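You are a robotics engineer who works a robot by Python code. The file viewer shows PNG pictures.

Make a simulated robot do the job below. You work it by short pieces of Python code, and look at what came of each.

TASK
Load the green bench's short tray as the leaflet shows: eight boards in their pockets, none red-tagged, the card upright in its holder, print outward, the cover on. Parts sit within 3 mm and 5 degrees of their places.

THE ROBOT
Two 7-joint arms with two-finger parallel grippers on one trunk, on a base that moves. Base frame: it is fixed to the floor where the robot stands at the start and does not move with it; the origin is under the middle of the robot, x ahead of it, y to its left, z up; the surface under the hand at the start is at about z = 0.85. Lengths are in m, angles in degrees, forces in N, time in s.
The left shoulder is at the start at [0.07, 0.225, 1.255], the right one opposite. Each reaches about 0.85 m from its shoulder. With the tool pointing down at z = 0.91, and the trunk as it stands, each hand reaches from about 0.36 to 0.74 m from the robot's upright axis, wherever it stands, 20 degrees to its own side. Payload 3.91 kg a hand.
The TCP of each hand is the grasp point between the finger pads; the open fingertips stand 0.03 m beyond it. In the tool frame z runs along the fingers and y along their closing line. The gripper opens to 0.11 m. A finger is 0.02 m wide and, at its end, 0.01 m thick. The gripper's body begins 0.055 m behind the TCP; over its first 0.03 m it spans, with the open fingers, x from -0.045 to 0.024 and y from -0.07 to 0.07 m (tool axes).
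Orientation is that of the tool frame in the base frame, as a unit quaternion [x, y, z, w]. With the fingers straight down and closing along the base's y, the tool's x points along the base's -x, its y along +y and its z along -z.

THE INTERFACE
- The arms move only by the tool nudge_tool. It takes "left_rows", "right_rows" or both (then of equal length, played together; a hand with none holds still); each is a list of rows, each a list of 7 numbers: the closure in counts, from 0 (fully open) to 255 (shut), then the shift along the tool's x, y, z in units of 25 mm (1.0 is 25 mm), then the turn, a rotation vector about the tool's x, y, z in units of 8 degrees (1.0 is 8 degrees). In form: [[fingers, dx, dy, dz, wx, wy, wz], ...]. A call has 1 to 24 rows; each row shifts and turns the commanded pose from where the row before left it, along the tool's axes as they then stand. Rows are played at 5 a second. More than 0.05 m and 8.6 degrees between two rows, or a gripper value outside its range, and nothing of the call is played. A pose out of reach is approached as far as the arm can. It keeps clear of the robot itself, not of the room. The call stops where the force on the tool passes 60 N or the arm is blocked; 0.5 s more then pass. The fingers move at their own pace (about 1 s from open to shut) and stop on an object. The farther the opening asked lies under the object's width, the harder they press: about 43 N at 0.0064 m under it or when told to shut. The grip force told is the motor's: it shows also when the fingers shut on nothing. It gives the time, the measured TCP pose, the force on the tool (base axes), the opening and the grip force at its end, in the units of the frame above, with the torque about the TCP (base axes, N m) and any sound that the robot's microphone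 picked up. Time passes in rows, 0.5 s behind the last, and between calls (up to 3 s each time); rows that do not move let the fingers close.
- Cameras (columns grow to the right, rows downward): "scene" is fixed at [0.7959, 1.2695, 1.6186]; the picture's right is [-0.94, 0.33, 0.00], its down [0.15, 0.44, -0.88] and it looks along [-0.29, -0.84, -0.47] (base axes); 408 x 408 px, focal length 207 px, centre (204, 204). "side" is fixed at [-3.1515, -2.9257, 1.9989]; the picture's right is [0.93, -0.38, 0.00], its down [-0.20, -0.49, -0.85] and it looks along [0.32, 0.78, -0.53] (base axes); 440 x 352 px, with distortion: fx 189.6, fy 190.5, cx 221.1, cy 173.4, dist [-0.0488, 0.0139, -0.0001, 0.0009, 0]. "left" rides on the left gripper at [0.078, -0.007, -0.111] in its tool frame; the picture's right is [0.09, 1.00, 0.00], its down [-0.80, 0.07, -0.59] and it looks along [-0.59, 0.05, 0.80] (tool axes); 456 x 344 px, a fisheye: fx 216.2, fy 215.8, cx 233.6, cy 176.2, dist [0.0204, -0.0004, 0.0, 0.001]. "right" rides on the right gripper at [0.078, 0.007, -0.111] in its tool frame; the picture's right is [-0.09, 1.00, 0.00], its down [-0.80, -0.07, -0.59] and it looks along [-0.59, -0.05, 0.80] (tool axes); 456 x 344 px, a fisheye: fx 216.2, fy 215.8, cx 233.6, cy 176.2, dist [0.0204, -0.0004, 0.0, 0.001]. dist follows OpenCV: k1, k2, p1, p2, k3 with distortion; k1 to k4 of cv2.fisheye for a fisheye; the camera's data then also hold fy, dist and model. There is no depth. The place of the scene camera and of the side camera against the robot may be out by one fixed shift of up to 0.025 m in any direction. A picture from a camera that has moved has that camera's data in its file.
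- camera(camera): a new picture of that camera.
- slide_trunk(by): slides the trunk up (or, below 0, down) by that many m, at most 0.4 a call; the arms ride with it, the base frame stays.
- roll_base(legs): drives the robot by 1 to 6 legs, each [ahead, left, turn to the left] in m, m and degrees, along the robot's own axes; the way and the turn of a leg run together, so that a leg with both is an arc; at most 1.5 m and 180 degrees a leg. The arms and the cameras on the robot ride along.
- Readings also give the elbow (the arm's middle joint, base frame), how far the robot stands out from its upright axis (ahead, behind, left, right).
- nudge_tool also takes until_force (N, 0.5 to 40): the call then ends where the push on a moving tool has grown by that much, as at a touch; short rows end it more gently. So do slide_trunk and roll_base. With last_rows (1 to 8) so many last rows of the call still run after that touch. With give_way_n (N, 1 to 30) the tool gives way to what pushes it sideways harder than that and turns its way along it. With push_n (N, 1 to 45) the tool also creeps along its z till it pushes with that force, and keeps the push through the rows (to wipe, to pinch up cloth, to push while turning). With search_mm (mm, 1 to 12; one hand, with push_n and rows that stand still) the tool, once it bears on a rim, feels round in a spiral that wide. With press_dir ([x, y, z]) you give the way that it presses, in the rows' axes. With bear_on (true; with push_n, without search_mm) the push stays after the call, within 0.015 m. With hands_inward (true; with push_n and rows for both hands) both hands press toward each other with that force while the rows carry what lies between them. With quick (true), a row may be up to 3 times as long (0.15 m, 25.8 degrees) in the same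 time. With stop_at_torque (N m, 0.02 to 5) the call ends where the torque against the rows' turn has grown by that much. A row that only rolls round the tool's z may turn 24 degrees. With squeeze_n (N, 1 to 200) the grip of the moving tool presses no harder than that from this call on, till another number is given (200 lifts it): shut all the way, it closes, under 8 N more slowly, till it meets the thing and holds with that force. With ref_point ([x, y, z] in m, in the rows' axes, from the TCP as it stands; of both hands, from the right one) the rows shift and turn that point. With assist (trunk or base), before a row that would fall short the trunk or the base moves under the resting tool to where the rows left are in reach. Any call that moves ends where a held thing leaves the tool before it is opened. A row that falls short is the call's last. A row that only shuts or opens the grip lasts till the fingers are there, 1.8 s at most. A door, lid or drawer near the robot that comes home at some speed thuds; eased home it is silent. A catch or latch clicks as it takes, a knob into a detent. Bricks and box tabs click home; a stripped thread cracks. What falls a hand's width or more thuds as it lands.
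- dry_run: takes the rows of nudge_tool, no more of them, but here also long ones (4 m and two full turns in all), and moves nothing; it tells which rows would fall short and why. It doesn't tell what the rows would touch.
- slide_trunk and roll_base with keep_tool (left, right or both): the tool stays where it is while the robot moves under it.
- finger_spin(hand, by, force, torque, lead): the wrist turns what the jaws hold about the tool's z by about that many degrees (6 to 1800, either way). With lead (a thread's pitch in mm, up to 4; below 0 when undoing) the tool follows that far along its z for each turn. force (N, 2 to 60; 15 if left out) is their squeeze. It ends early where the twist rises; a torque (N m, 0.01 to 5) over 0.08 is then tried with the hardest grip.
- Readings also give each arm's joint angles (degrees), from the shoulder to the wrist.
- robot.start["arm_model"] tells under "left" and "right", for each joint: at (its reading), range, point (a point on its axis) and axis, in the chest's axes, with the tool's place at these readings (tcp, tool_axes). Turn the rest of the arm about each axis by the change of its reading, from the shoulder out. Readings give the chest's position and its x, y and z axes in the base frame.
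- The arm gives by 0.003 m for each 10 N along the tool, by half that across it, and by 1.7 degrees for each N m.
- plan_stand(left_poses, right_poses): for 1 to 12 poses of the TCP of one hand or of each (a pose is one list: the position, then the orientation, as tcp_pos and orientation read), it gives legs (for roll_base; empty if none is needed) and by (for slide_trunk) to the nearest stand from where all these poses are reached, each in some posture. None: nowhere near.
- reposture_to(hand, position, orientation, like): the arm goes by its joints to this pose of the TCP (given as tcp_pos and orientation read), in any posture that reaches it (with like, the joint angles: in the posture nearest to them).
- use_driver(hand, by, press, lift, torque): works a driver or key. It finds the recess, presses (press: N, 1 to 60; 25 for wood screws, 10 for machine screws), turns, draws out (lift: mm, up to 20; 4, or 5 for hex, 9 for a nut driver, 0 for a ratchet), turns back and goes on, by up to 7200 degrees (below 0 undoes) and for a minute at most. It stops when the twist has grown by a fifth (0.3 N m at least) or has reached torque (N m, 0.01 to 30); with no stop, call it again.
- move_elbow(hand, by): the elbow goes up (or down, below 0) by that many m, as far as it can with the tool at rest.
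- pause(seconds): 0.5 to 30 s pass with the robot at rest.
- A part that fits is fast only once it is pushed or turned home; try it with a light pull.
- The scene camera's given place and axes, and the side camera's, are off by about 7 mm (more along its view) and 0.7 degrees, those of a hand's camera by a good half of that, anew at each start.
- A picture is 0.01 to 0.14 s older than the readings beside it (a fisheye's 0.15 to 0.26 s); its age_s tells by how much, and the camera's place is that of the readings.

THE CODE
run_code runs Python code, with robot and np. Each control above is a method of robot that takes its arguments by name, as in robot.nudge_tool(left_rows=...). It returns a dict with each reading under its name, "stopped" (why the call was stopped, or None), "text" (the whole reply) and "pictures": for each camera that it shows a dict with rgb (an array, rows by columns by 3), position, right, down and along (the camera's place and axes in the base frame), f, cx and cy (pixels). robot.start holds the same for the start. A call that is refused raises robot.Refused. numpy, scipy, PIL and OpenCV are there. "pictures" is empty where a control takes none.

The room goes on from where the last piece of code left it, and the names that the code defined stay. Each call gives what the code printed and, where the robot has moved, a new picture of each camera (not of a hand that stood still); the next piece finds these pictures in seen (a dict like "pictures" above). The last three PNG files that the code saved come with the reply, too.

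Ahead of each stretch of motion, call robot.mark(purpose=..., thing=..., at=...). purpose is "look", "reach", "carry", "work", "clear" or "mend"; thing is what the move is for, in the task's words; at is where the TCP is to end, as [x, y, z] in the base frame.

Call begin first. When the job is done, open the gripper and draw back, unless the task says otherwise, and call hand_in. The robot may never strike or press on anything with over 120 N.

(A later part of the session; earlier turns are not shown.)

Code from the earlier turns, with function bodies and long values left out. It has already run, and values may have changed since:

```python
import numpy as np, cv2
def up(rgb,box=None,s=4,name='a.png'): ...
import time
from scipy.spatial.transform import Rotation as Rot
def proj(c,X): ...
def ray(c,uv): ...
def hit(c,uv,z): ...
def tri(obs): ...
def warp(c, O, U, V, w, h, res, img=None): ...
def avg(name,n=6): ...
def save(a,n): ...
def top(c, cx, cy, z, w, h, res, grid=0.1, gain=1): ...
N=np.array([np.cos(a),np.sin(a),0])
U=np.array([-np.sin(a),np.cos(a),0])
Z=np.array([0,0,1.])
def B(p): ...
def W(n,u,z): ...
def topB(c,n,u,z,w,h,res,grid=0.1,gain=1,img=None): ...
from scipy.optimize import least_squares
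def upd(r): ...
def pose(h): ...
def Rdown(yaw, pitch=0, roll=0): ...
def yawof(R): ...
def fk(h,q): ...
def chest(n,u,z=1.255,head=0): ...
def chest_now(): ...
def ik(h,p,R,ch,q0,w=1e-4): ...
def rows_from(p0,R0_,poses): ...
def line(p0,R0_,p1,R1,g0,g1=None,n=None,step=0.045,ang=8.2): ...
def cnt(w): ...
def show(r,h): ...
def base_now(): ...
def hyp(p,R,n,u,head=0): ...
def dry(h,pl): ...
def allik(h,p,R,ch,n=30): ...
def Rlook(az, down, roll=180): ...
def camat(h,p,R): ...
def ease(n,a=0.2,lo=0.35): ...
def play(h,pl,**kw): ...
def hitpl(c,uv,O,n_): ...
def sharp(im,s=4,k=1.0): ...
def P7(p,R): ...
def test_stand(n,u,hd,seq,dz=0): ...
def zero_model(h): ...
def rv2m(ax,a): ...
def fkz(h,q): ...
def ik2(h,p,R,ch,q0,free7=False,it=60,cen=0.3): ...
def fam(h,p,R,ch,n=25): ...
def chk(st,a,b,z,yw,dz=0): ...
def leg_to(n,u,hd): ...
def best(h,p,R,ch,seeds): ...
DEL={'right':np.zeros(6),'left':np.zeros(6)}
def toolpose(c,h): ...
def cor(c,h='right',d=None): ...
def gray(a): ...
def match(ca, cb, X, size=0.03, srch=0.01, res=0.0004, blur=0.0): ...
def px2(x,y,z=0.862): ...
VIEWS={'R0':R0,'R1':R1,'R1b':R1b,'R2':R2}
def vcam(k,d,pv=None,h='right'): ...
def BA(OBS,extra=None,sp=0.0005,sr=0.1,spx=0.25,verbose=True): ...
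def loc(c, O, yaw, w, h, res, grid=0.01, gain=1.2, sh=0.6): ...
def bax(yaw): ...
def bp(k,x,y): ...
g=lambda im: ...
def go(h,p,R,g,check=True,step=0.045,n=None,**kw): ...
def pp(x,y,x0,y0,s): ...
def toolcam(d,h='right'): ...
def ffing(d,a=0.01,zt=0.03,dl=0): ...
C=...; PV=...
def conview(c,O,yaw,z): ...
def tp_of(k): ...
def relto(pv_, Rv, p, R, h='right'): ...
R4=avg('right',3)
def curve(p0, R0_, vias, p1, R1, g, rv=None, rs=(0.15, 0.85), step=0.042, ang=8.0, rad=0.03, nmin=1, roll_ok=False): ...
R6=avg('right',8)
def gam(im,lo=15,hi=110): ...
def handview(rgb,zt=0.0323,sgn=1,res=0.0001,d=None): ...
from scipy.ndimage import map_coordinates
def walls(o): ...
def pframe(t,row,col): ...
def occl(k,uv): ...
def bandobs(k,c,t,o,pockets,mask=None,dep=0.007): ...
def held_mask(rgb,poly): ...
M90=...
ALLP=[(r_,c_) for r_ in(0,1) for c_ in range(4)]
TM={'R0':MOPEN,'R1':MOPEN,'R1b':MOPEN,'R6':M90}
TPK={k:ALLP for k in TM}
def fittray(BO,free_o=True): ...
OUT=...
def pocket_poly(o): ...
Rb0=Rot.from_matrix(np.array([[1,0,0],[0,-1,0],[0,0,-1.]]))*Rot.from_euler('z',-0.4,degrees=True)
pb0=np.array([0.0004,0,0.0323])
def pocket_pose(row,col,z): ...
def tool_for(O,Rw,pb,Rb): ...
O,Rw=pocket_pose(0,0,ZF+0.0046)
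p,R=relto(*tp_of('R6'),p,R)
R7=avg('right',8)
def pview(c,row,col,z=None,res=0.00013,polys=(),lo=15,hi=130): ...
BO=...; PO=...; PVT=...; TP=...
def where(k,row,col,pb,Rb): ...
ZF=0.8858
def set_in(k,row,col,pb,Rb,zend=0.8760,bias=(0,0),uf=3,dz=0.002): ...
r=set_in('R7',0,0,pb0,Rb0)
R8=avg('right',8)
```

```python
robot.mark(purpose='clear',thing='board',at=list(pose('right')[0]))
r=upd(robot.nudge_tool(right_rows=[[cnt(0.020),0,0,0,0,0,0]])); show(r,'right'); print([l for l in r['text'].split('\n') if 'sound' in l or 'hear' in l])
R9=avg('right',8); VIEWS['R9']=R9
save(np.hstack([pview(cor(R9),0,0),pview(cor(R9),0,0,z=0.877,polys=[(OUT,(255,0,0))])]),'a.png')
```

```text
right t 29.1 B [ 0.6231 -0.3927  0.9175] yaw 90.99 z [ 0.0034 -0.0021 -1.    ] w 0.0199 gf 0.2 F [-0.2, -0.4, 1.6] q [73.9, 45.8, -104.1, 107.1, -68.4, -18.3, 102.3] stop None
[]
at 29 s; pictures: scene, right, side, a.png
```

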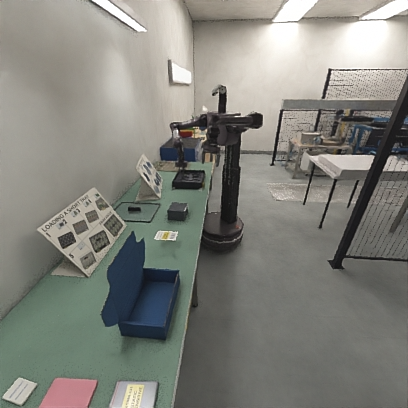

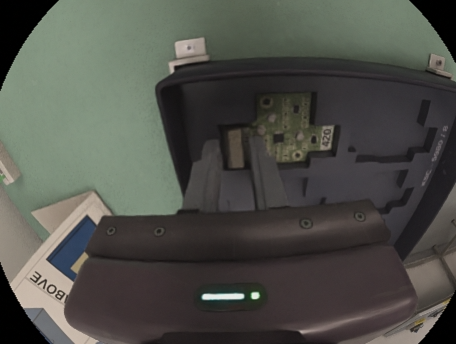

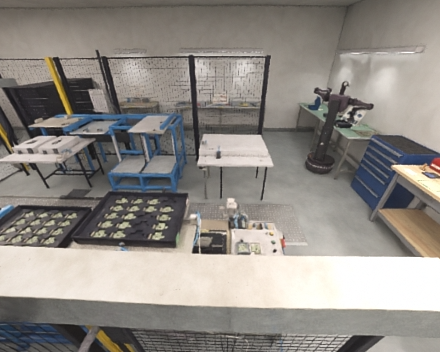

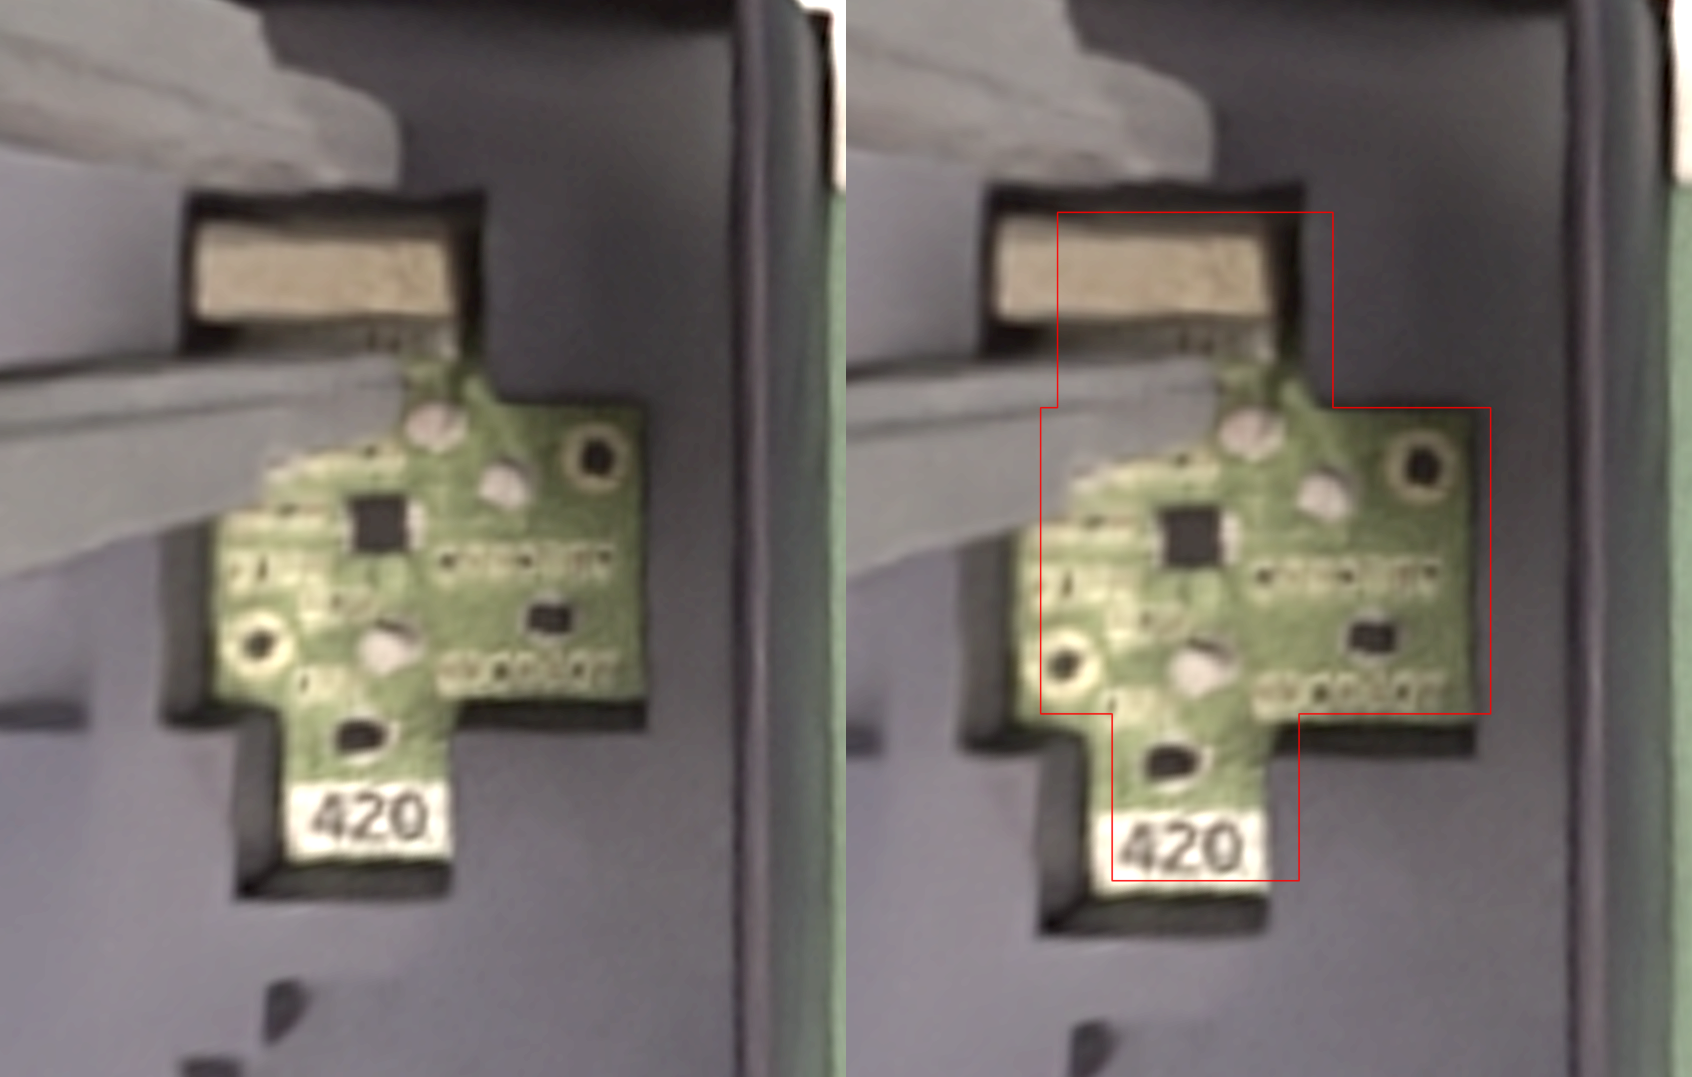

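```python
def wallim(c,nw,u=-0.68,z=0.98,w=0.5,h=0.36,res=0.001,hp=25):
    im=warp(c,W(nw,u,z),-U,-Z,w,h,res,img=gray(c['rgb'])); im=cv2.GaussianBlur(im,(0,0),2)
    return im-cv2.GaussianBlur(im,(0,0),hp)
C['R4']=cor(R4)
ims=[np.clip(128+wallim(C[k],1.04)*25,0,255) for k in('R1','R2','R3','R4','R1b','R0')]
save(np.vstack([np.hstack(ims[:3]),np.hstack(ims[3:])]),'a.png')
# board template
TRES=0.00025; TW,TH,TCX,TCY=0.08,0.11,0.01,-0.035
tc=toolcam(DEL['right']); exb,eyb=Rb0.as_matrix()[:,0],Rb0.as_matrix()[:,1]
TIM=warp(tc,pb0+exb*TCX+eyb*TCY,exb,-eyb,TW,TH,TRES,img=(gray(R6['rgb'])+gray(R7['rgb']))/2)
def t2px(p): p=np.asarray(p,float); return np.stack([(p[...,0]-TCX+TW/2)/TRES-.5,(TH/2-(p[...,1]-TCY))/TRES-.5],-1)
TMASK=np.zeros(TIM.shape,np.uint8)
cv2.fillPoly(TMASK,[np.round(t2px([(-0.0187,-0.028),(-0.009,-0.028),(-0.007,-0.0225),(0.017,-0.0225),(0.019,-0.019),(0.0378,-0.019),(0.0378,-0.0568),(0.0129,-0.0568),(0.0129,-0.0785),(-0.0094,-0.0785),(-0.0094,-0.0568),(-0.0187,-0.0568)])).astype(np.int32)],1)
for cx_,cy_ in [(0.0115,-0.0205),(0.021,-0.028),(0.0055,-0.049)]:
    cv2.circle(TMASK,tuple(np.round(t2px([cx_,cy_])).astype(int).tolist()),int(0.0062/TRES),0,-1)
def nblur(im,m,s): return cv2.GaussianBlur(im*m,(0,0),s)/np.maximum(cv2.GaussianBlur(m,(0,0),s),1e-3)
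def bview(c,p,R,img=None,res=TRES):
    M=R.as_matrix(); return warp(c,p+M[:,0]*TCX+M[:,1]*TCY,M[:,0],-M[:,1],TW,TH,res,img=img)
jj,ii=np.meshgrid(np.arange(TIM.shape[1]),np.arange(TIM.shape[0])); TXY=np.stack([(jj+.5)*TRES-TW/2+TCX,TH/2-(ii+.5)*TRES+TCY,0*jj],-1)
def fitboard(cams,p,R,prior=None,free=(0,1,2,3,4,5),levels=(0.0015,0.0007,0.0),verbose=True):
    # cams: list of (camera, occlusion mask or None)
    free=list(free); x=np.zeros(6); piv=np.array([0.005,-0.045,0])
    def ps(x):
        Rn=R*Rot.from_rotvec(x[3:]); return p+R.apply(piv+x[:3])-Rn.apply(piv),Rn
    Gs=[gray(c['rgb']) for c,_ in cams]
    for lv in levels:
        pre=[]; pc,Rc=ps(x)
        for (c,om),G in zip(cams,Gs):
            m=TMASK.astype(np.float32).copy(); uv=proj(c,pc+Rc.apply(TXY.reshape(-1,3)).reshape(TXY.shape)).astype(np.float32)
            bad=cv2.dilate((G<12).astype(np.uint8),np.ones((5,5),np.uint8))*0
            yy,xx=np.mgrid[:344,:456]; bad[(np.hypot(xx-233.6,yy-176.2)>236)|(yy<2)]=1
            if om is not None: bad=bad|om
            m*=(cv2.remap(bad,uv[...,0],uv[...,1],cv2.INTER_NEAREST,borderValue=1)==0)
            if m.sum()<0.2*TMASK.sum(): pre.append(None); continue
            v=c['position']-pc; px=np.linalg.norm(v)/216; sb=np.sqrt(max(px**2-0.00075**2,0))*0.9
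            s1=max(np.hypot(sb,lv),1e-4)/TRES; s2=max(lv,1e-4)/TRES
            T=nblur(TIM,TMASK.astype(np.float32),s1); T=T-nblur(T,m,0.005/TRES); T=T/np.sqrt((T*T*m).sum()/m.sum())
            pre.append((m,T,s2,px))
        def f(y):
            xx_=x.copy(); xx_[free]=y; pc,Rc=ps(xx_); out=[]
            for (c,om),G,pr in zip(cams,Gs,pre):
                if pr is None: continue
                m,T,s2,px=pr; I=nblur(bview(c,pc,Rc,img=G),m,s2); I=I-nblur(I,m,0.005/TRES)
                I=I/np.sqrt(0.6*nblur(I*I,m,0.012/TRES)/np.maximum(nblur(T*T,m,0.012/TRES),0.05)+0.4*(I*I*m).sum()/m.sum())
                out.append((I-T)[::3,::3][m[::3,::3]>0]*(0.00075/px)/0.5*0.35)
            if prior is not None: out.append(prior(pc,Rc))
            return np.concatenate(out)
        def jac(y):
            h=np.array([1.5e-4]*2+[5e-4]+[0.01,0.01,0.004])[free]
            return np.stack([(f(y+np.eye(len(y))[i]*h[i])-f(y-np.eye(len(y))[i]*h[i]))/(2*h[i]) for i in range(len(y))],1)
        y=x[free].copy()
        for it in range(6):
            r_=f(y); J=jac(y); dy=-np.linalg.lstsq(J,r_,rcond=None)[0]; best_=(r_@r_,0)
            for a_ in (0.5,1,1.7):
                rr=f(y+a_*dy); best_=min(best_,(rr@rr,a_))
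            y=y+best_[1]*dy
            if best_[1]==0: break
        x[free]=y
    pc,Rc=ps(x); sc=[]
    for (c,om),G,pr in zip(cams,Gs,pre):
        if pr is None: sc.append(None); continue
        m,T,s2,px=pr; I=bview(c,pc,Rc,img=G); I=I-nblur(I,m,0.005/TRES); sc.append(round(float((I*T*m).sum()/np.sqrt((I*I*m).sum()*(T*T*m).sum())),2))
    return pc,Rc,sc
def Rboard(yaw): ex,ey=bax(yaw); return Rot.from_matrix(np.array([ex,ey,Z]).T)
def bdesc(p,R):
    M=R.as_matrix(); yw=np.degrees(np.arctan2(M[:,1]@U,M[:,1]@N))
    return 'con %s yaw %.2f  pitch(con up) %.1f roll(lobe up) %.1f'%(B(p),yw,np.degrees(np.arcsin(M[2,1])),np.degrees(np.arcsin(M[2,0])))
def bshow(c,p,R,res=0.0002):
    im=np.ascontiguousarray(np.clip(bview(c,p,R,res=res)*1.4,0,255).astype(np.uint8))
    q=(t2px(OUT)+.5)*TRES/res-.5; cv2.polylines(im,[np.round(q*16).astype(np.int32)],True,(255,0,0),1,cv2.LINE_AA,4); return im
CH=np.array([0.0029,-0.034,0])
init=dict(A=(0.6652,-0.6186,180.2),B=(0.6672,-0.7092,-92.4),D=(0.766,-0.7291,-92),E=(0.743,-0.829,172),F=(0.966,-0.6304,-1),G=(0.9428,-0.7303,141),H=(0.954,-0.832,82))
use=dict(A=('R2','R3'),B=('R2','R3'),D=('R2','R1'),E=('R1','R1b','R0'),F=('R2','R3'),G=('R2','R3','R1'),H=('R1','R1b'))
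BP={}; t0=time.time()
for k,(a_,b_,yw) in init.items():
    R=Rboard(yw); p=W(a_,b_,0.8697)-R.apply(CH)
    p,R,sc=fitboard([(C[v],None) for v in use[k]],p,R); BP[k]=(p,R); print(k,bdesc(p,R),sc,round(time.time()-t0))
save(np.vstack([np.hstack([bshow(C[use[k][0]],*BP[k]) for k in 'ABDE']),np.hstack([bshow(C[use[k][0]],*BP[k]) for k in 'FGH']+[bshow(C['R3'],*BP['G'])])]),'b.png')
```

```text
A con [ 0.6312 -0.6174  0.8692] yaw 179.91  pitch(con up) 0.8 roll(lobe up) 0.5 [0.85, 0.86] 35
B con [ 0.6695 -0.7391  0.8709] yaw -93.69  pitch(con up) 1.3 roll(lobe up) 1.2 [0.85, 0.83] 87
D con [ 0.7674 -0.759   0.8677] yaw -93.13  pitch(con up) -2.9 roll(lobe up) 5.8 [0.84, 0.75] 137
E con [ 0.7074 -0.8216  0.8602] yaw 172.51  pitch(con up) -16.1 roll(lobe up) 4.2 [0.77, 0.75, 0.64] 203
F con [ 1.0004 -0.6256  0.868 ] yaw -3.27  pitch(con up) 0.5 roll(lobe up) 1.1 [0.84, 0.84] 243
G con [ 0.9129 -0.7063  0.8641] yaw 140.46  pitch(con up) -11.1 roll(lobe up) 5.7 [0.85, 0.86, 0.73] 314
H con [ 0.9545 -0.8043  0.8385] yaw 79.60  pitch(con up) -42.3 roll(lobe up) -6.9 [0.58, 0.56] 379
at 29 s; pictures: a.png, b.png
```

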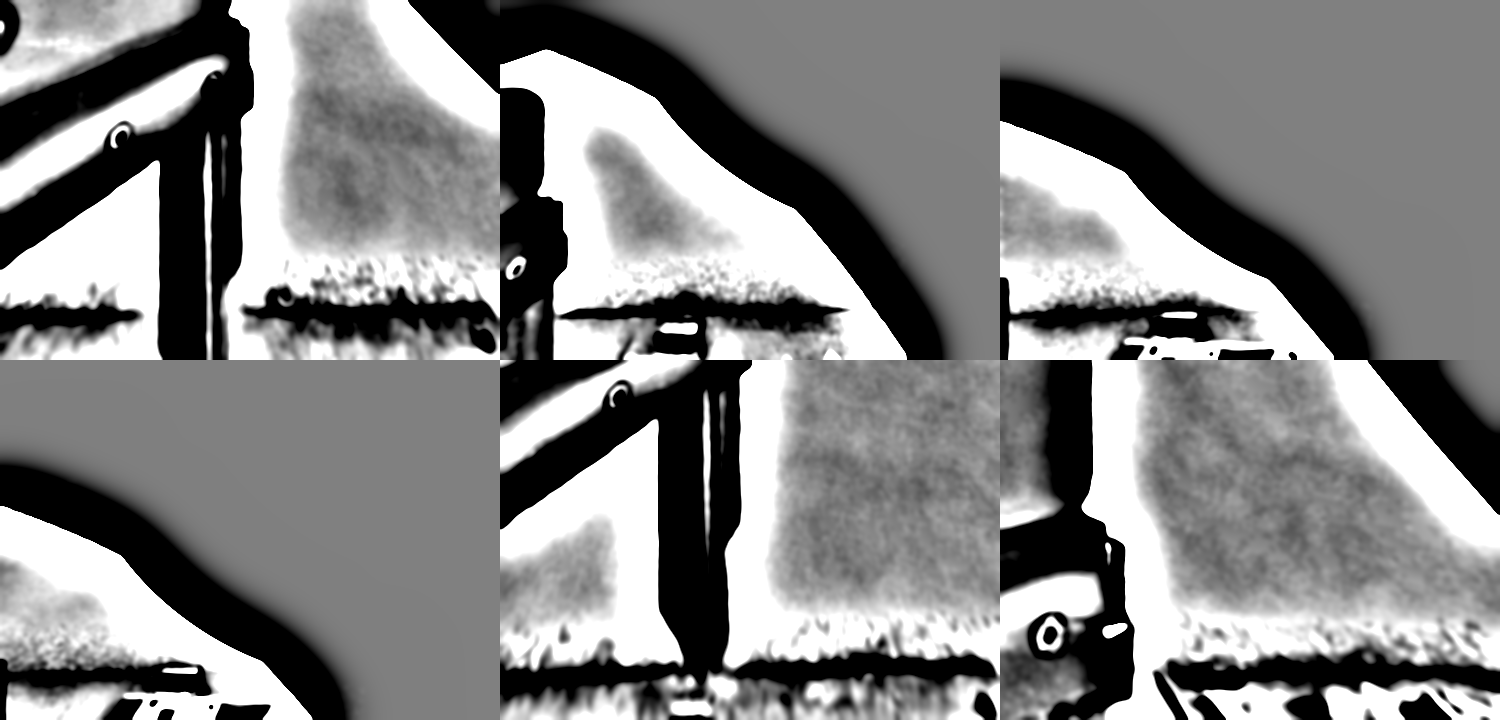

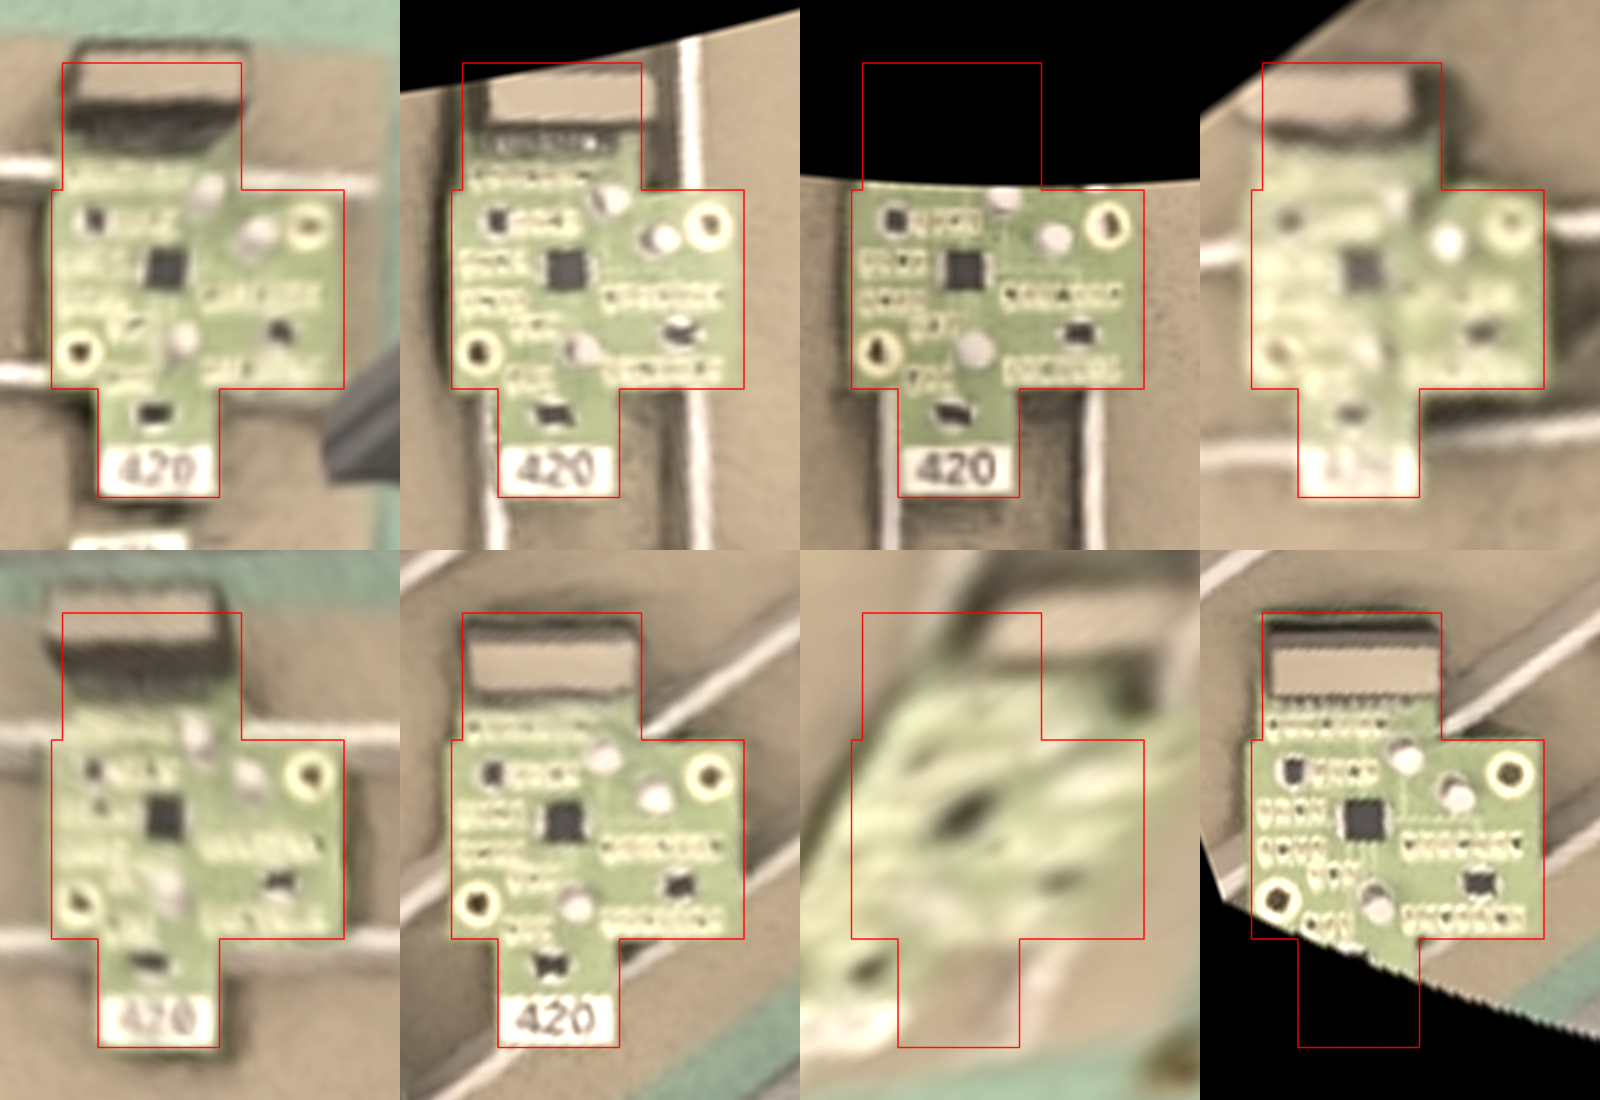

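```python
def wallmask(c):
    yy,xx=np.mgrid[:344,:456]; d_=ray(c,np.stack([xx,yy],-1).astype(float)); p=c['position']
    t=(1.04-p@N)/np.maximum(d_@N,1e-6); X=p+d_*t[...,None]
    rgb=c['rgb'].astype(float); m=(d_@N>0.05)&(X[...,2]>0.92)&(t<1.3)&(np.hypot(xx-233.6,yy-176.2)<228)&(rgb.min(-1)>105)&(X@U<-0.45)&(X@U>-1.3)
    return cv2.erode(m.astype(np.uint8),np.ones((7,7),np.uint8)).astype(np.float32)
WM={k:wallmask(C[k]) for k in('R0','R1','R1b','R2','R3','R4')}
def wtex(k,nw):
    a_=dict(O=W(nw,-0.8,1.05),U=-U,V=-Z,w=0.8,h=0.4,res=0.002)
    im=warp(C[k],img=gray(C[k]['rgb']),**a_); m=(warp(C[k],img=WM[k],**a_)>0.9).astype(np.float32)
    a1=nblur(im,m,2); h=a1-nblur(im,m,7); m2=cv2.erode(m,np.ones((11,11),np.uint8)); return h*m2,m2
res_={}
for nw in np.arange(1.0,1.161,0.01):
    T={k:wtex(k,nw) for k in WM}; row=[]
    for a_,b_ in [('R1','R1b'),('R0','R1'),('R0','R1b'),('R1','R2'),('R1b','R2'),('R2','R3')]:
        m=T[a_][1]*T[b_][1]; x=T[a_][0][m>0]; y=T[b_][0][m>0]
        row.append(round(float(np.corrcoef(x,y)[0,1]),2) if len(x)>200 else None)
    print(round(nw,2),row)
save(np.vstack([np.hstack([np.clip(128+wtex(k,1.06)[0]*120,0,255) for k in ks]) for ks in(('R0','R1','R1b'),('R2','R3','R4'))]),'a.png')
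```

```text
1.0 [0.19, 0.05, 0.08, None, -0.13, None]
1.01 [0.25, 0.1, 0.14, None, 0.17, None]
1.02 [0.31, 0.12, 0.12, None, 0.38, None]
1.03 [0.36, 0.16, 0.2, None, 0.18, None]
1.04 [0.38, 0.26, 0.35, None, -0.01, None]
1.05 [0.38, 0.36, 0.32, None, -0.04, None]
1.06 [0.35, 0.35, 0.18, None, -0.03, None]
1.07 [0.3, 0.27, 0.0, None, 0.01, None]
1.08 [0.23, 0.17, -0.12, None, 0.08, None]
1.09 [0.17, 0.06, -0.15, None, 0.03, None]
1.1 [0.12, -0.04, -0.18, None, -0.05, None]
1.11 [0.08, -0.11, -0.15, None, -0.12, 0.06]
1.12 [0.07, -0.17, -0.05, None, -0.11, -0.31]
1.13 [0.12, -0.19, 0.07, None, -0.04, -0.44]
1.14 [0.06, -0.17, 0.17, None, 0.04, -0.48]
1.15 [0.04, -0.15, 0.2, None, 0.07, -0.61]
1.16 [0.01, -0.14, 0.13, None, 0.04, -0.58]
at 29 s; pictures: a.png
```

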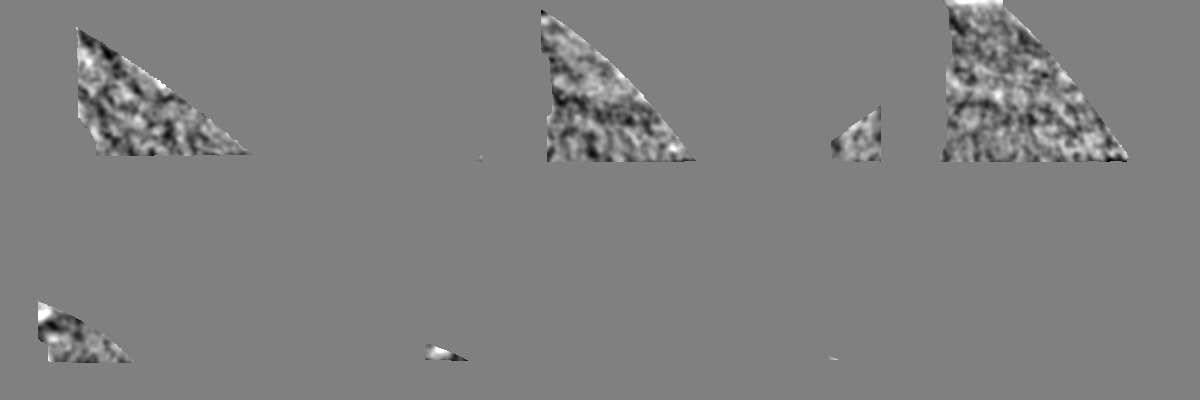

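```python
tc=toolcam(DEL['right'])
for uv in [(101,216),(378,200),(160,231),(306,223)]:
    d_=ray(tc,uv); print(uv,np.round(tc['position']+d_*(-0.055-tc['position'][2])/d_[2],4),np.round(tc['position']+d_*(0.024-tc['position'][0])/d_[0],4))
for uv in [(65,312),(417,300),(83,255),(390,243)]:
    d_=ray(tc,uv); print(uv,np.round(tc['position']+d_*(0.024-tc['position'][0])/d_[0],4))
p0,R0_=pose('right'); ch=chest_now()
for row,col in [(0,1),(0,2),(0,3),(1,0),(1,3)]:
    O,Rw=pocket_pose(row,col,0.917)
    for lean in(10,20):
        Rt=Rdown(0.6,lean)
        pl=[(p0+Z*0.06,R0_,200),(W(0.8,-0.6,0.98),Rdown(30,lean/2),200),(W(0.99,-0.626,0.95),Rdown(-3,lean),200),(W(0.997,-0.626,0.902),Rdown(-3,lean),200),(W(0.98,-0.62,0.98),Rdown(-3,lean),200),(W(0.7,-0.5,0.98),Rdown(-2,lean),200),(O+Z*0.06,Rt,200),(O,Rt,200)]
        q,e,_=ik2('right',O,Rt,ch,[60,30,-85,90,-75,-25,165]); print(row,col,lean,np.round(q),round(e,4),dry('right',pl)[:170])
```

```text
(101, 216) [ 0.0204 -0.0567 -0.055 ] [ 0.024  -0.0528 -0.0585]
(378, 200) [ 0.0191  0.061  -0.055 ] [ 0.024   0.0563 -0.0597]
(160, 231) [ 0.0109 -0.0309 -0.055 ] [ 0.024  -0.0236 -0.066 ]
(306, 223) [ 0.0106  0.0296 -0.055 ] [ 0.024   0.0248 -0.0661]
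(65, 312) [ 0.024  -0.049  -0.0997]
(417, 300) [ 0.024   0.0506 -0.0999]
(83, 255) [ 0.024  -0.0517 -0.0779]
(390, 243) [ 0.024   0.0507 -0.0793]
0 1 10 [ 34.  22. -45.  89. -84. -62. 172.] 0.0856 right hand would fall short: row 6, 7, 8 (row 6: joint 5, 7 at its end (1 is at the shoulder); short by 0.033 m and 0.0 degrees; another posture of the arm reaches the la
0 1 20 [  5.  16. -28. 104. -35. -95. 107.] 0.0 right hand would fall short: row 6, 7, 8 (row 6: joint 5, 7 at its end (1 is at the shoulder); short by 0.045 m and 0.0 degrees; another posture of the arm reaches the la
0 2 10 [ 14.  -1. -19.  87. -43. -98. 105.] 0.0 right hand would fall short: row 6, 7, 8 (row 6: joint 5, 7 at its end (1 is at the shoulder); short by 0.033 m and 0.0 degrees; another posture of the arm reaches the la
0 2 20 [ 17.   9. -35.  90. -31. -95. 107.] 0.0 right hand would fall short: row 6, 7, 8 (row 6: joint 5, 7 at its end (1 is at the shoulder); short by 0.045 m and 0.0 degrees; another posture of the arm reaches the la
0 3 10 [ 30.  -5. -24.  66. -55. -92. 122.] 0.0 right hand would fall short: row 6, 7, 8 (row 6: joint 5, 7 at its end (1 is at the shoulder); short by 0.033 m and 0.0 degrees; another posture of the arm reaches the la
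0 3 20 [ 29.   1. -39.  72. -34. -91. 113.] 0.0 right hand would fall short: row 6, 7, 8 (row 6: joint 5, 7 at its end (1 is at the shoulder); short by 0.045 m and 0.0 degrees; another posture of the arm reaches the la
1 0 10 [ -18.    7.  -20.  120.  -53. -100.  117.] 0.0 right hand would fall short: row 6, 7, 8 (row 6: joint 5, 7 at its end (1 is at the shoulder); short by 0.033 m and 0.0 degrees; another posture of the arm reaches the la
1 0 20 [ -5.  29. -46. 121. -26. -99. 119.] 0.0 right hand would fall short: row 6, 7, 8 (row 6: joint 5, 7 at its end (1 is at the shoulder); short by 0.045 m and 0.0 degrees; another posture of the arm reaches the la
1 3 10 [ 19.  -7. -39.  79. -25. -98. 108.] 0.0 right hand would fall short: row 6, 7, 8 (row 6: joint 5, 7 at its end (1 is at the shoulder); short by 0.033 m and 0.0 degrees; another posture of the arm reaches the la
1 3 20 [ 24.  -2. -53.  80. -18. -98. 112.] 0.0 right hand would fall short: row 6, 7, 8 (row 6: joint 5, 7 at its end (1 is at the shoulder); short by 0.045 m and 0.0 degrees; another posture of the arm reaches the la
at 29 s; pictures: scene, side
```

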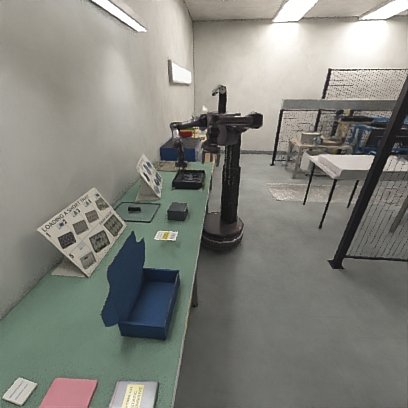

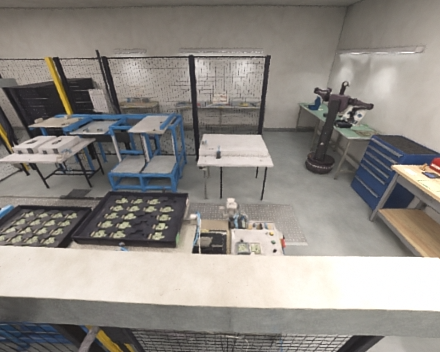

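```python
def walls2(o):
    return [(o['xl'],o['ylb']+.004,o['xl'],o['ylt']-.020,1,0),(o['xl2'],o['ylt']+.004,o['xl2'],o['ye']-.004,1,0),(o['xtl'],o['yt']+.004,o['xtl'],o['ylb']-.004,1,0),
            (o['xr'],o['ylb']+.005,o['xr'],o['ylt']-.005,-1,0),(o['xr2'],o['ylt']+.004,o['xr2'],o['ye']-.004,-1,0),(o['xtr'],o['yt']+.004,o['xtr'],o['ylb']-.004,-1,0),
            (o['xtl']+.004,o['yt'],o['xtr']-.004,o['yt'],0,1),(o['xtr']+.005,o['ylb'],o['xr']-.005,o['ylb'],0,1),
            (o['xr2']+.004,o['ylt'],o['xr']-.004,o['ylt'],0,-1),(o['xr2']-.008,o['ye'],o['xr2']-.003,o['ye'],0,-1),(o['xl2']+.003,o['ye'],o['xl2']+.008,o['ye'],0,-1)]
def finger_mask(w):
    tc=toolcam(DEL['right']); m=np.zeros((344,456),np.uint8)
    for s_ in(-1,1):
        pts=[(x,s_*(w/2+y),z) for x,y,z in [(a_*0.0095,b_,0.031) for a_ in(-1,1) for b_ in(-0.001,0.010)]+[(a_*0.013,b_,0.0) for a_ in(-1,1) for b_ in(-0.001,0.018)]+[(a_*0.016,b_,-0.055) for a_ in(-1,1) for b_ in(-0.001,0.02)]]
        cv2.fillConvexPoly(m,cv2.convexHull(np.round(proj(tc,np.array(pts))).astype(np.int32)),1)
    cv2.fillPoly(m,[np.array([(60,344),(60,300),(82,240),(97,212),(378,196),(392,235),(422,295),(422,344)],np.int32)],1)
    return m
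def board_mask(pb,Rb,grow=1):
    tc=toolcam(DEL['right']); m=np.zeros((344,456),np.uint8)
    cv2.fillPoly(m,[np.round(proj(tc,pb+Rb.apply(np.c_[OUT,np.zeros(len(OUT))]))).astype(np.int32)],1)
    box=np.array([(x,y,z) for x in(-.0165,.0165) for y in(-.006,.006) for z in(0,.009)])
    cv2.fillConvexPoly(m,cv2.convexHull(np.round(proj(tc,pb+Rb.apply(box))).astype(np.int32)),1)
    return cv2.dilate(m,np.ones((2*grow+1,)*2,np.uint8))
def edgeobs(k,c,t,o,zf,mask,win=0.0025):
    G=gray(c['rgb']); out=[]; yy,xx=np.mgrid[:344,:456]; mk=(mask>0)|(np.hypot(xx-233.6,yy-176.2)>234)|(yy<2)
    for (row,col) in ALLP:
        O,ex,ey=pframe(t,row,col); O=O.copy(); O[2]=zf
        for wi,(x0,y0,x1,y1,nx,ny) in enumerate(walls2(o)):
            A_=O+ex*x0+ey*y0; B_=O+ex*x1+ey*y1; nn=ex*nx+ey*ny; M=(A_+B_)/2; v=c['position']-M
            sl=(v@nn)/v[2]; px=np.linalg.norm(v)/216*np.hypot(v@nn,v[2])/v[2]
            if sl*0.009<2.0*px or px>0.0022: continue
            s_=np.linspace(-win-0.001,win+0.001,57); tt=np.linspace(0,1,9)
            uv=proj(c,(A_+(B_-A_)*tt[:,None])[:,None,:]+s_[None,:,None]*nn)
            ok=map_coordinates(mk.astype(float),[uv[:,4:-10,1],uv[:,4:-10,0]],order=1,cval=1).max(1)==0
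            if ok.sum()<4: continue
            pr=map_coordinates(G,[uv[ok][...,1],uv[ok][...,0]],order=3).mean(0); gr=-np.gradient(cv2.GaussianBlur(pr[None],(0,0),2)[0])
            i=int(np.argmax(gr[6:-6]))+6
            if i in(6,len(gr)-7) or gr[i]*px/(s_[1]-s_[0])<3.5: continue
            di=0.5*(gr[i-1]-gr[i+1])/(gr[i-1]-2*gr[i]+gr[i+1]); e=s_[i]+di*(s_[1]-s_[0])
            out.append(dict(k=k,row=row,col=col,wi=wi,uv=proj(c,A_+(B_-A_)*tt[ok].mean()+nn*e),px=px,top=True))
    return out
def resid(b,c,t,o,zf):
    O,ex,ey=pframe(t,b['row'],b['col']); x0_,y0_,x1,y1,nx,ny=walls2(o)[b['wi']]
    return (hit(c,b['uv'],zf if b.get('top') else t['zm'])-(O+ex*x0_+ey*y0_))@(ex*nx+ey*ny)
def rob(r): return np.sign(r)*np.sqrt(2*1.5*(np.sqrt(2.25+r*r)-1.5))
def locate(k,mask,verbose=True):
    pv=np.zeros(6)
    for win in(0.004,0.0025,0.002):
        EO=edgeobs(k,vcam(k,DEL['right'],pv),TP,PO,ZF,mask,win)
        def f(x):
            c=vcam(k,DEL['right'],x); return np.r_[rob(np.array([resid(b,c,TP,PO,ZF)/(0.3*b['px']) for b in EO])),x[:3]/0.0012,x[3:]/np.radians(0.2)]
        s=least_squares(f,pv,x_scale=0.001); pv=s.x
    sd=np.sqrt(np.diag(np.linalg.inv(s.jac.T@s.jac)))
    if verbose: print(k,'edges',len(EO),'nx',sum(b['wi']<6 for b in EO),'shift',np.round(B(pv[:3])*1000,1),np.round(np.degrees(pv[3:]),2),'sd',np.round(sd[:3]*1000,1),'rms',round(float(np.sqrt(np.mean(s.fun[:len(EO)]**2))),2))
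    PV[k]=pv; return EO
MH=finger_mask(0.012)|board_mask(pb0,Rb0)
EOS={}
for k,m in(('R6',MH),('R7',MH),('R8',MH),('R9',finger_mask(0.02))): EOS[k]=locate(k,m)
def fittray2(BO):
    global ZF,TP,PO
    ks=sorted({b['k'] for b in BO}); tk=list(TP); ok=list(PO)
    def un(x): return dict(zip(tk,x[:6])),dict(zip(ok,x[6:16])),x[16],x[17:].reshape(-1,6)
    x0=np.r_[[TP[k] for k in tk],[PO[k] for k in ok],ZF,np.concatenate([PV.get(k,np.zeros(6)) for k in ks])]
    def f(x):
        t,o,zf,pv=un(x); cs={k:vcam(k,DEL['right'],pv[j]) for j,k in enumerate(ks)}
        r=rob(np.array([resid(b,cs[b['k']],t,o,zf)/(0.3*b['px']) for b in BO]))
        return np.r_[r,(pv[:,:3]/0.001).ravel(),(pv[:,3:]/np.radians(0.18)).ravel(),(x[6:16]-x0[6:16])/0.002,(o['xl']+o['xr']-0.0192)/1e-5,(o['ye']+o['yt']+0.0721)/1e-5]
    s=least_squares(f,x0,x_scale=np.r_[0.001,0.001,0.1,[0.001]*(len(x0)-3)]); TP,PO,ZF,pv=un(s.x)
    print({k:round(float(v),4) for k,v in TP.items()},'ZF',round(ZF,4)); print({k:round(float(v),4) for k,v in PO.items()},'rms',np.sqrt(np.mean(s.fun[:len(BO)]**2)))
    for j,k in enumerate(ks): PV[k]=pv[j]; print(k,np.round(B(pv[j,:3])*1000,1),np.round(np.degrees(pv[j,3:]),2),end=' | ')
    print()
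BO0=list(BO); fittray2(BO0+sum(EOS.values(),[]))
where('R7',0,0,pb0,Rb0); where('R8',0,0,pb0,Rb0)
c9=vcam('R9',DEL['right'],PV['R9']); O,Rw=pocket_pose(0,0,0.8775)
p,R,sc=fitboard([(c9,finger_mask(0.02))],O,Rw,levels=(0.001,0.0)); print(bdesc(p,R),sc,'in pocket',np.round(Rw.inv().apply(p-O)*1000,1),np.round(np.degrees((Rw.inv()*R).as_rotvec()),1))
im=R8['rgb'].copy(); im[MH>0]=im[MH>0]*0.6+np.array([80,0,0]); up(im,(60,40,456,260),3,'a.png')
```

```text
R6 edges 15 nx 8 shift [1.  0.  0.5] [ 0.1   0.08 -0.06] sd [0.3 0.5 0.6] rms 0.38
R7 edges 9 nx 4 shift [ 0.4 -1.3 -0.7] [ 0.04 -0.09  0.1 ] sd [0.4 0.5 0.7] rms 0.43
R8 edges 11 nx 4 shift [ 0.1 -2.2 -0.5] [0.04 0.02 0.03] sd [0.3 0.5 0.7] rms 0.47
R9 edges 14 nx 7 shift [-0.1 -1.8 -1.3] [ 0.1   0.03 -0.03] sd [0.2 0.5 0.6] rms 0.42
{'n0': 0.6219, 'u0': -0.3945, 'yaw': 0.624, 'zm': 0.8806, 'pu': 0.072, 'pn': 0.1124} ZF 0.8862
{'xl': -0.0215, 'xl2': -0.0191, 'xr': 0.0407, 'xr2': 0.0199, 'xtl': -0.0121, 'xtr': 0.0148, 'ye': 0.0099, 'ylt': -0.0163, 'ylb': -0.06, 'yt': -0.082} rms 0.4091097640970411
R0 [-0.   0.3  0.5] [ 0.06 -0.16 -0.11] | R1 [-1.   1.2  0.2] [ 0.13 -0.   -0.  ] | R1b [-0.2 -0.  -0.1] [-0.07 -0.02  0.14] | R6 [1.  0.9 0.8] [ 0.13  0.06 -0.06] | R7 [ 0.2 -0.2 -0.4] [ 0.06 -0.13  0.1 ] | R8 [ 0.1 -1.3 -0.2] [0.04 0.02 0.04] | R9 [-0.1 -1.  -0.8] [ 0.07  0.01 -0.01] | 
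board in pocket frame mm [1.64 1.6  2.85] deg [-0.02  0.23  0.05]
board in pocket frame mm [ 0.16  0.74 -2.11] deg [ 0.02 -0.22  0.07]
con [ 0.6216 -0.395   0.8789] yaw 0.62  pitch(con up) -0.2 roll(lobe up) 0.9 [0.86] in pocket [ 0.5 -0.3  1.4] [-0.2 -0.9 -0. ]
at 29 s; pictures: a.png
```

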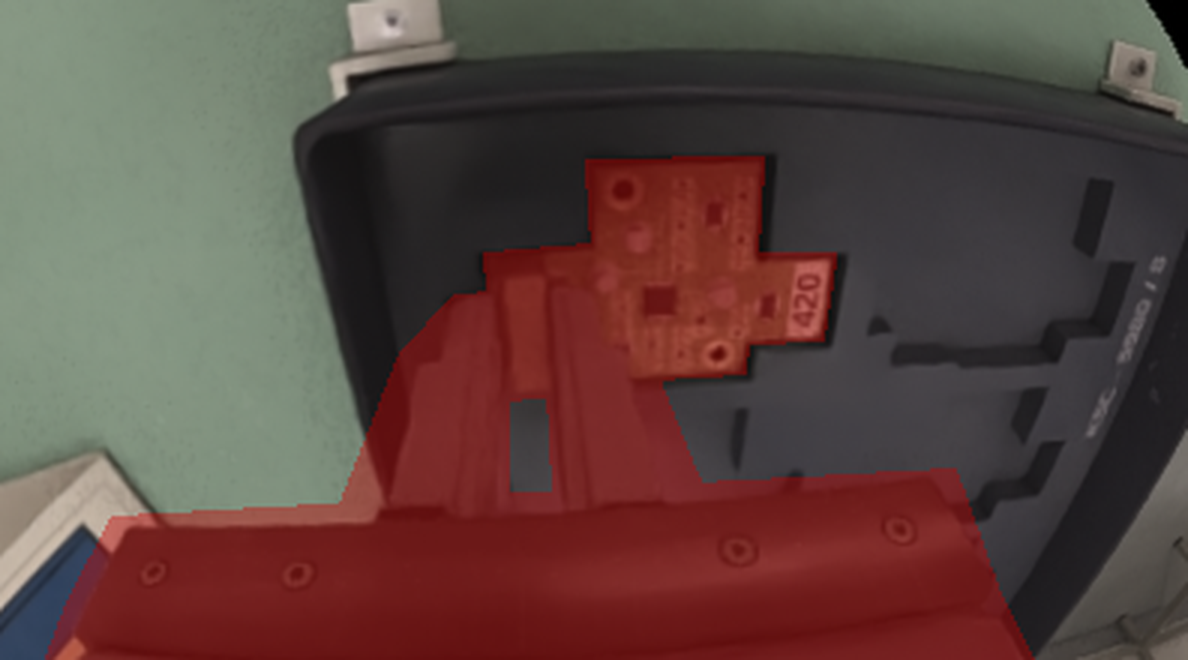

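```python
GO=cnt(0.020)
def play_long(h,pl,**kw):
    n=len(pl); parts=int(np.ceil(n/24)); p0,R0_=pose(h); rows=rows_from(p0,R0_,pl); k=int(np.ceil(n/parts))
    for i in range(0,n,k):
        r=upd(robot.nudge_tool(**{h+'_rows':rows[i:i+k]},**kw))
        if r['stopped']: break
    show(r,h)
    for l in r['text'].split('\n'):
        if any(w in l for w in('sound','heard','short','thud','click')): print('  >>',l)
    return r
def dry_long(h,pl):
    if len(pl)>24: pl=[pl[i] for i in np.unique(np.round(np.linspace(0,len(pl)-1,24)).astype(int))]
    return dry(h,pl)
def travel(h,tg,R,g,turn,zc=0.975,purpose='reach',thing='board',vias=None,rs=(0.12,0.88),run=True,up0=None):
    p0,R0_=pose(h)
    if vias is None:
        a_=p0.copy(); a_[2]=max(zc,p0[2]+0.01); b_=tg.copy(); b_[2]=max(zc,tg[2]+0.01); vias=[a_,b_]
    pl=curve(p0,R0_,vias,tg,R,g,rv=turn,rs=rs,rad=0.04)
    t=dry_long(h,pl); print(len(pl),'rows;',t)
    if 'every row' not in t or not run: return None
    robot.mark(purpose=purpose,thing=thing,at=[float(x) for x in tg])
    return play_long(h,pl)
RB90=Rot.from_matrix(np.array([[1,0,0],[0,-1,0],[0,0,-1.]])); RB270=Rot.from_matrix(np.array([[-1,0,0],[0,1,0],[0,0,-1.]]))
def turn_to(h,yw,lo):
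    # lo: yaw the hand is reckoned to be at now (unwrapped)
    y0=yawof(pose(h)[1]); y0=y0+360*np.round((lo-y0)/360); return yw-y0
p,R=tool_for(W(0.7674,-0.7595,0.8697),Rboard(-93),np.array([0,0,0.0323+0.024]),RB90)
r=travel('right',p,R,GO,turn_to('right',-3,90))
def shot(name,n=5):
    c=avg('right',n); VIEWS[name]=c; cor(c); PV[name]=np.zeros(6); return cor(c)
if r:
    c=shot('D1'); up(c['rgb'],(0,0,456,230),3,'a.png')
    p,R,sc=fitboard([(c,finger_mask(0.02))],W(0.7674,-0.7595,0.8697),Rboard(-93)); print(bdesc(p,R),sc); BP['D']=(p,R)
    save(bshow(c,p,R,0.00012),'b.png')
```

```text
16 rows; every row is in reach
right t 33.5 B [ 0.7685 -0.7617  0.9258] yaw -3.14 z [-0.005   0.0052 -1.    ] w 0.0199 gf 0.1 F [-0.3, -0.5, 0.0] q [75.7, 105.3, -112.7, 101.7, -53.3, -2.8, 131.7] stop None
con [ 0.7688 -0.7589  0.8711] yaw -92.63  pitch(con up) 0.4 roll(lobe up) -0.5 [0.88]
at 34 s; pictures: scene, right, side, a.png, b.png
```

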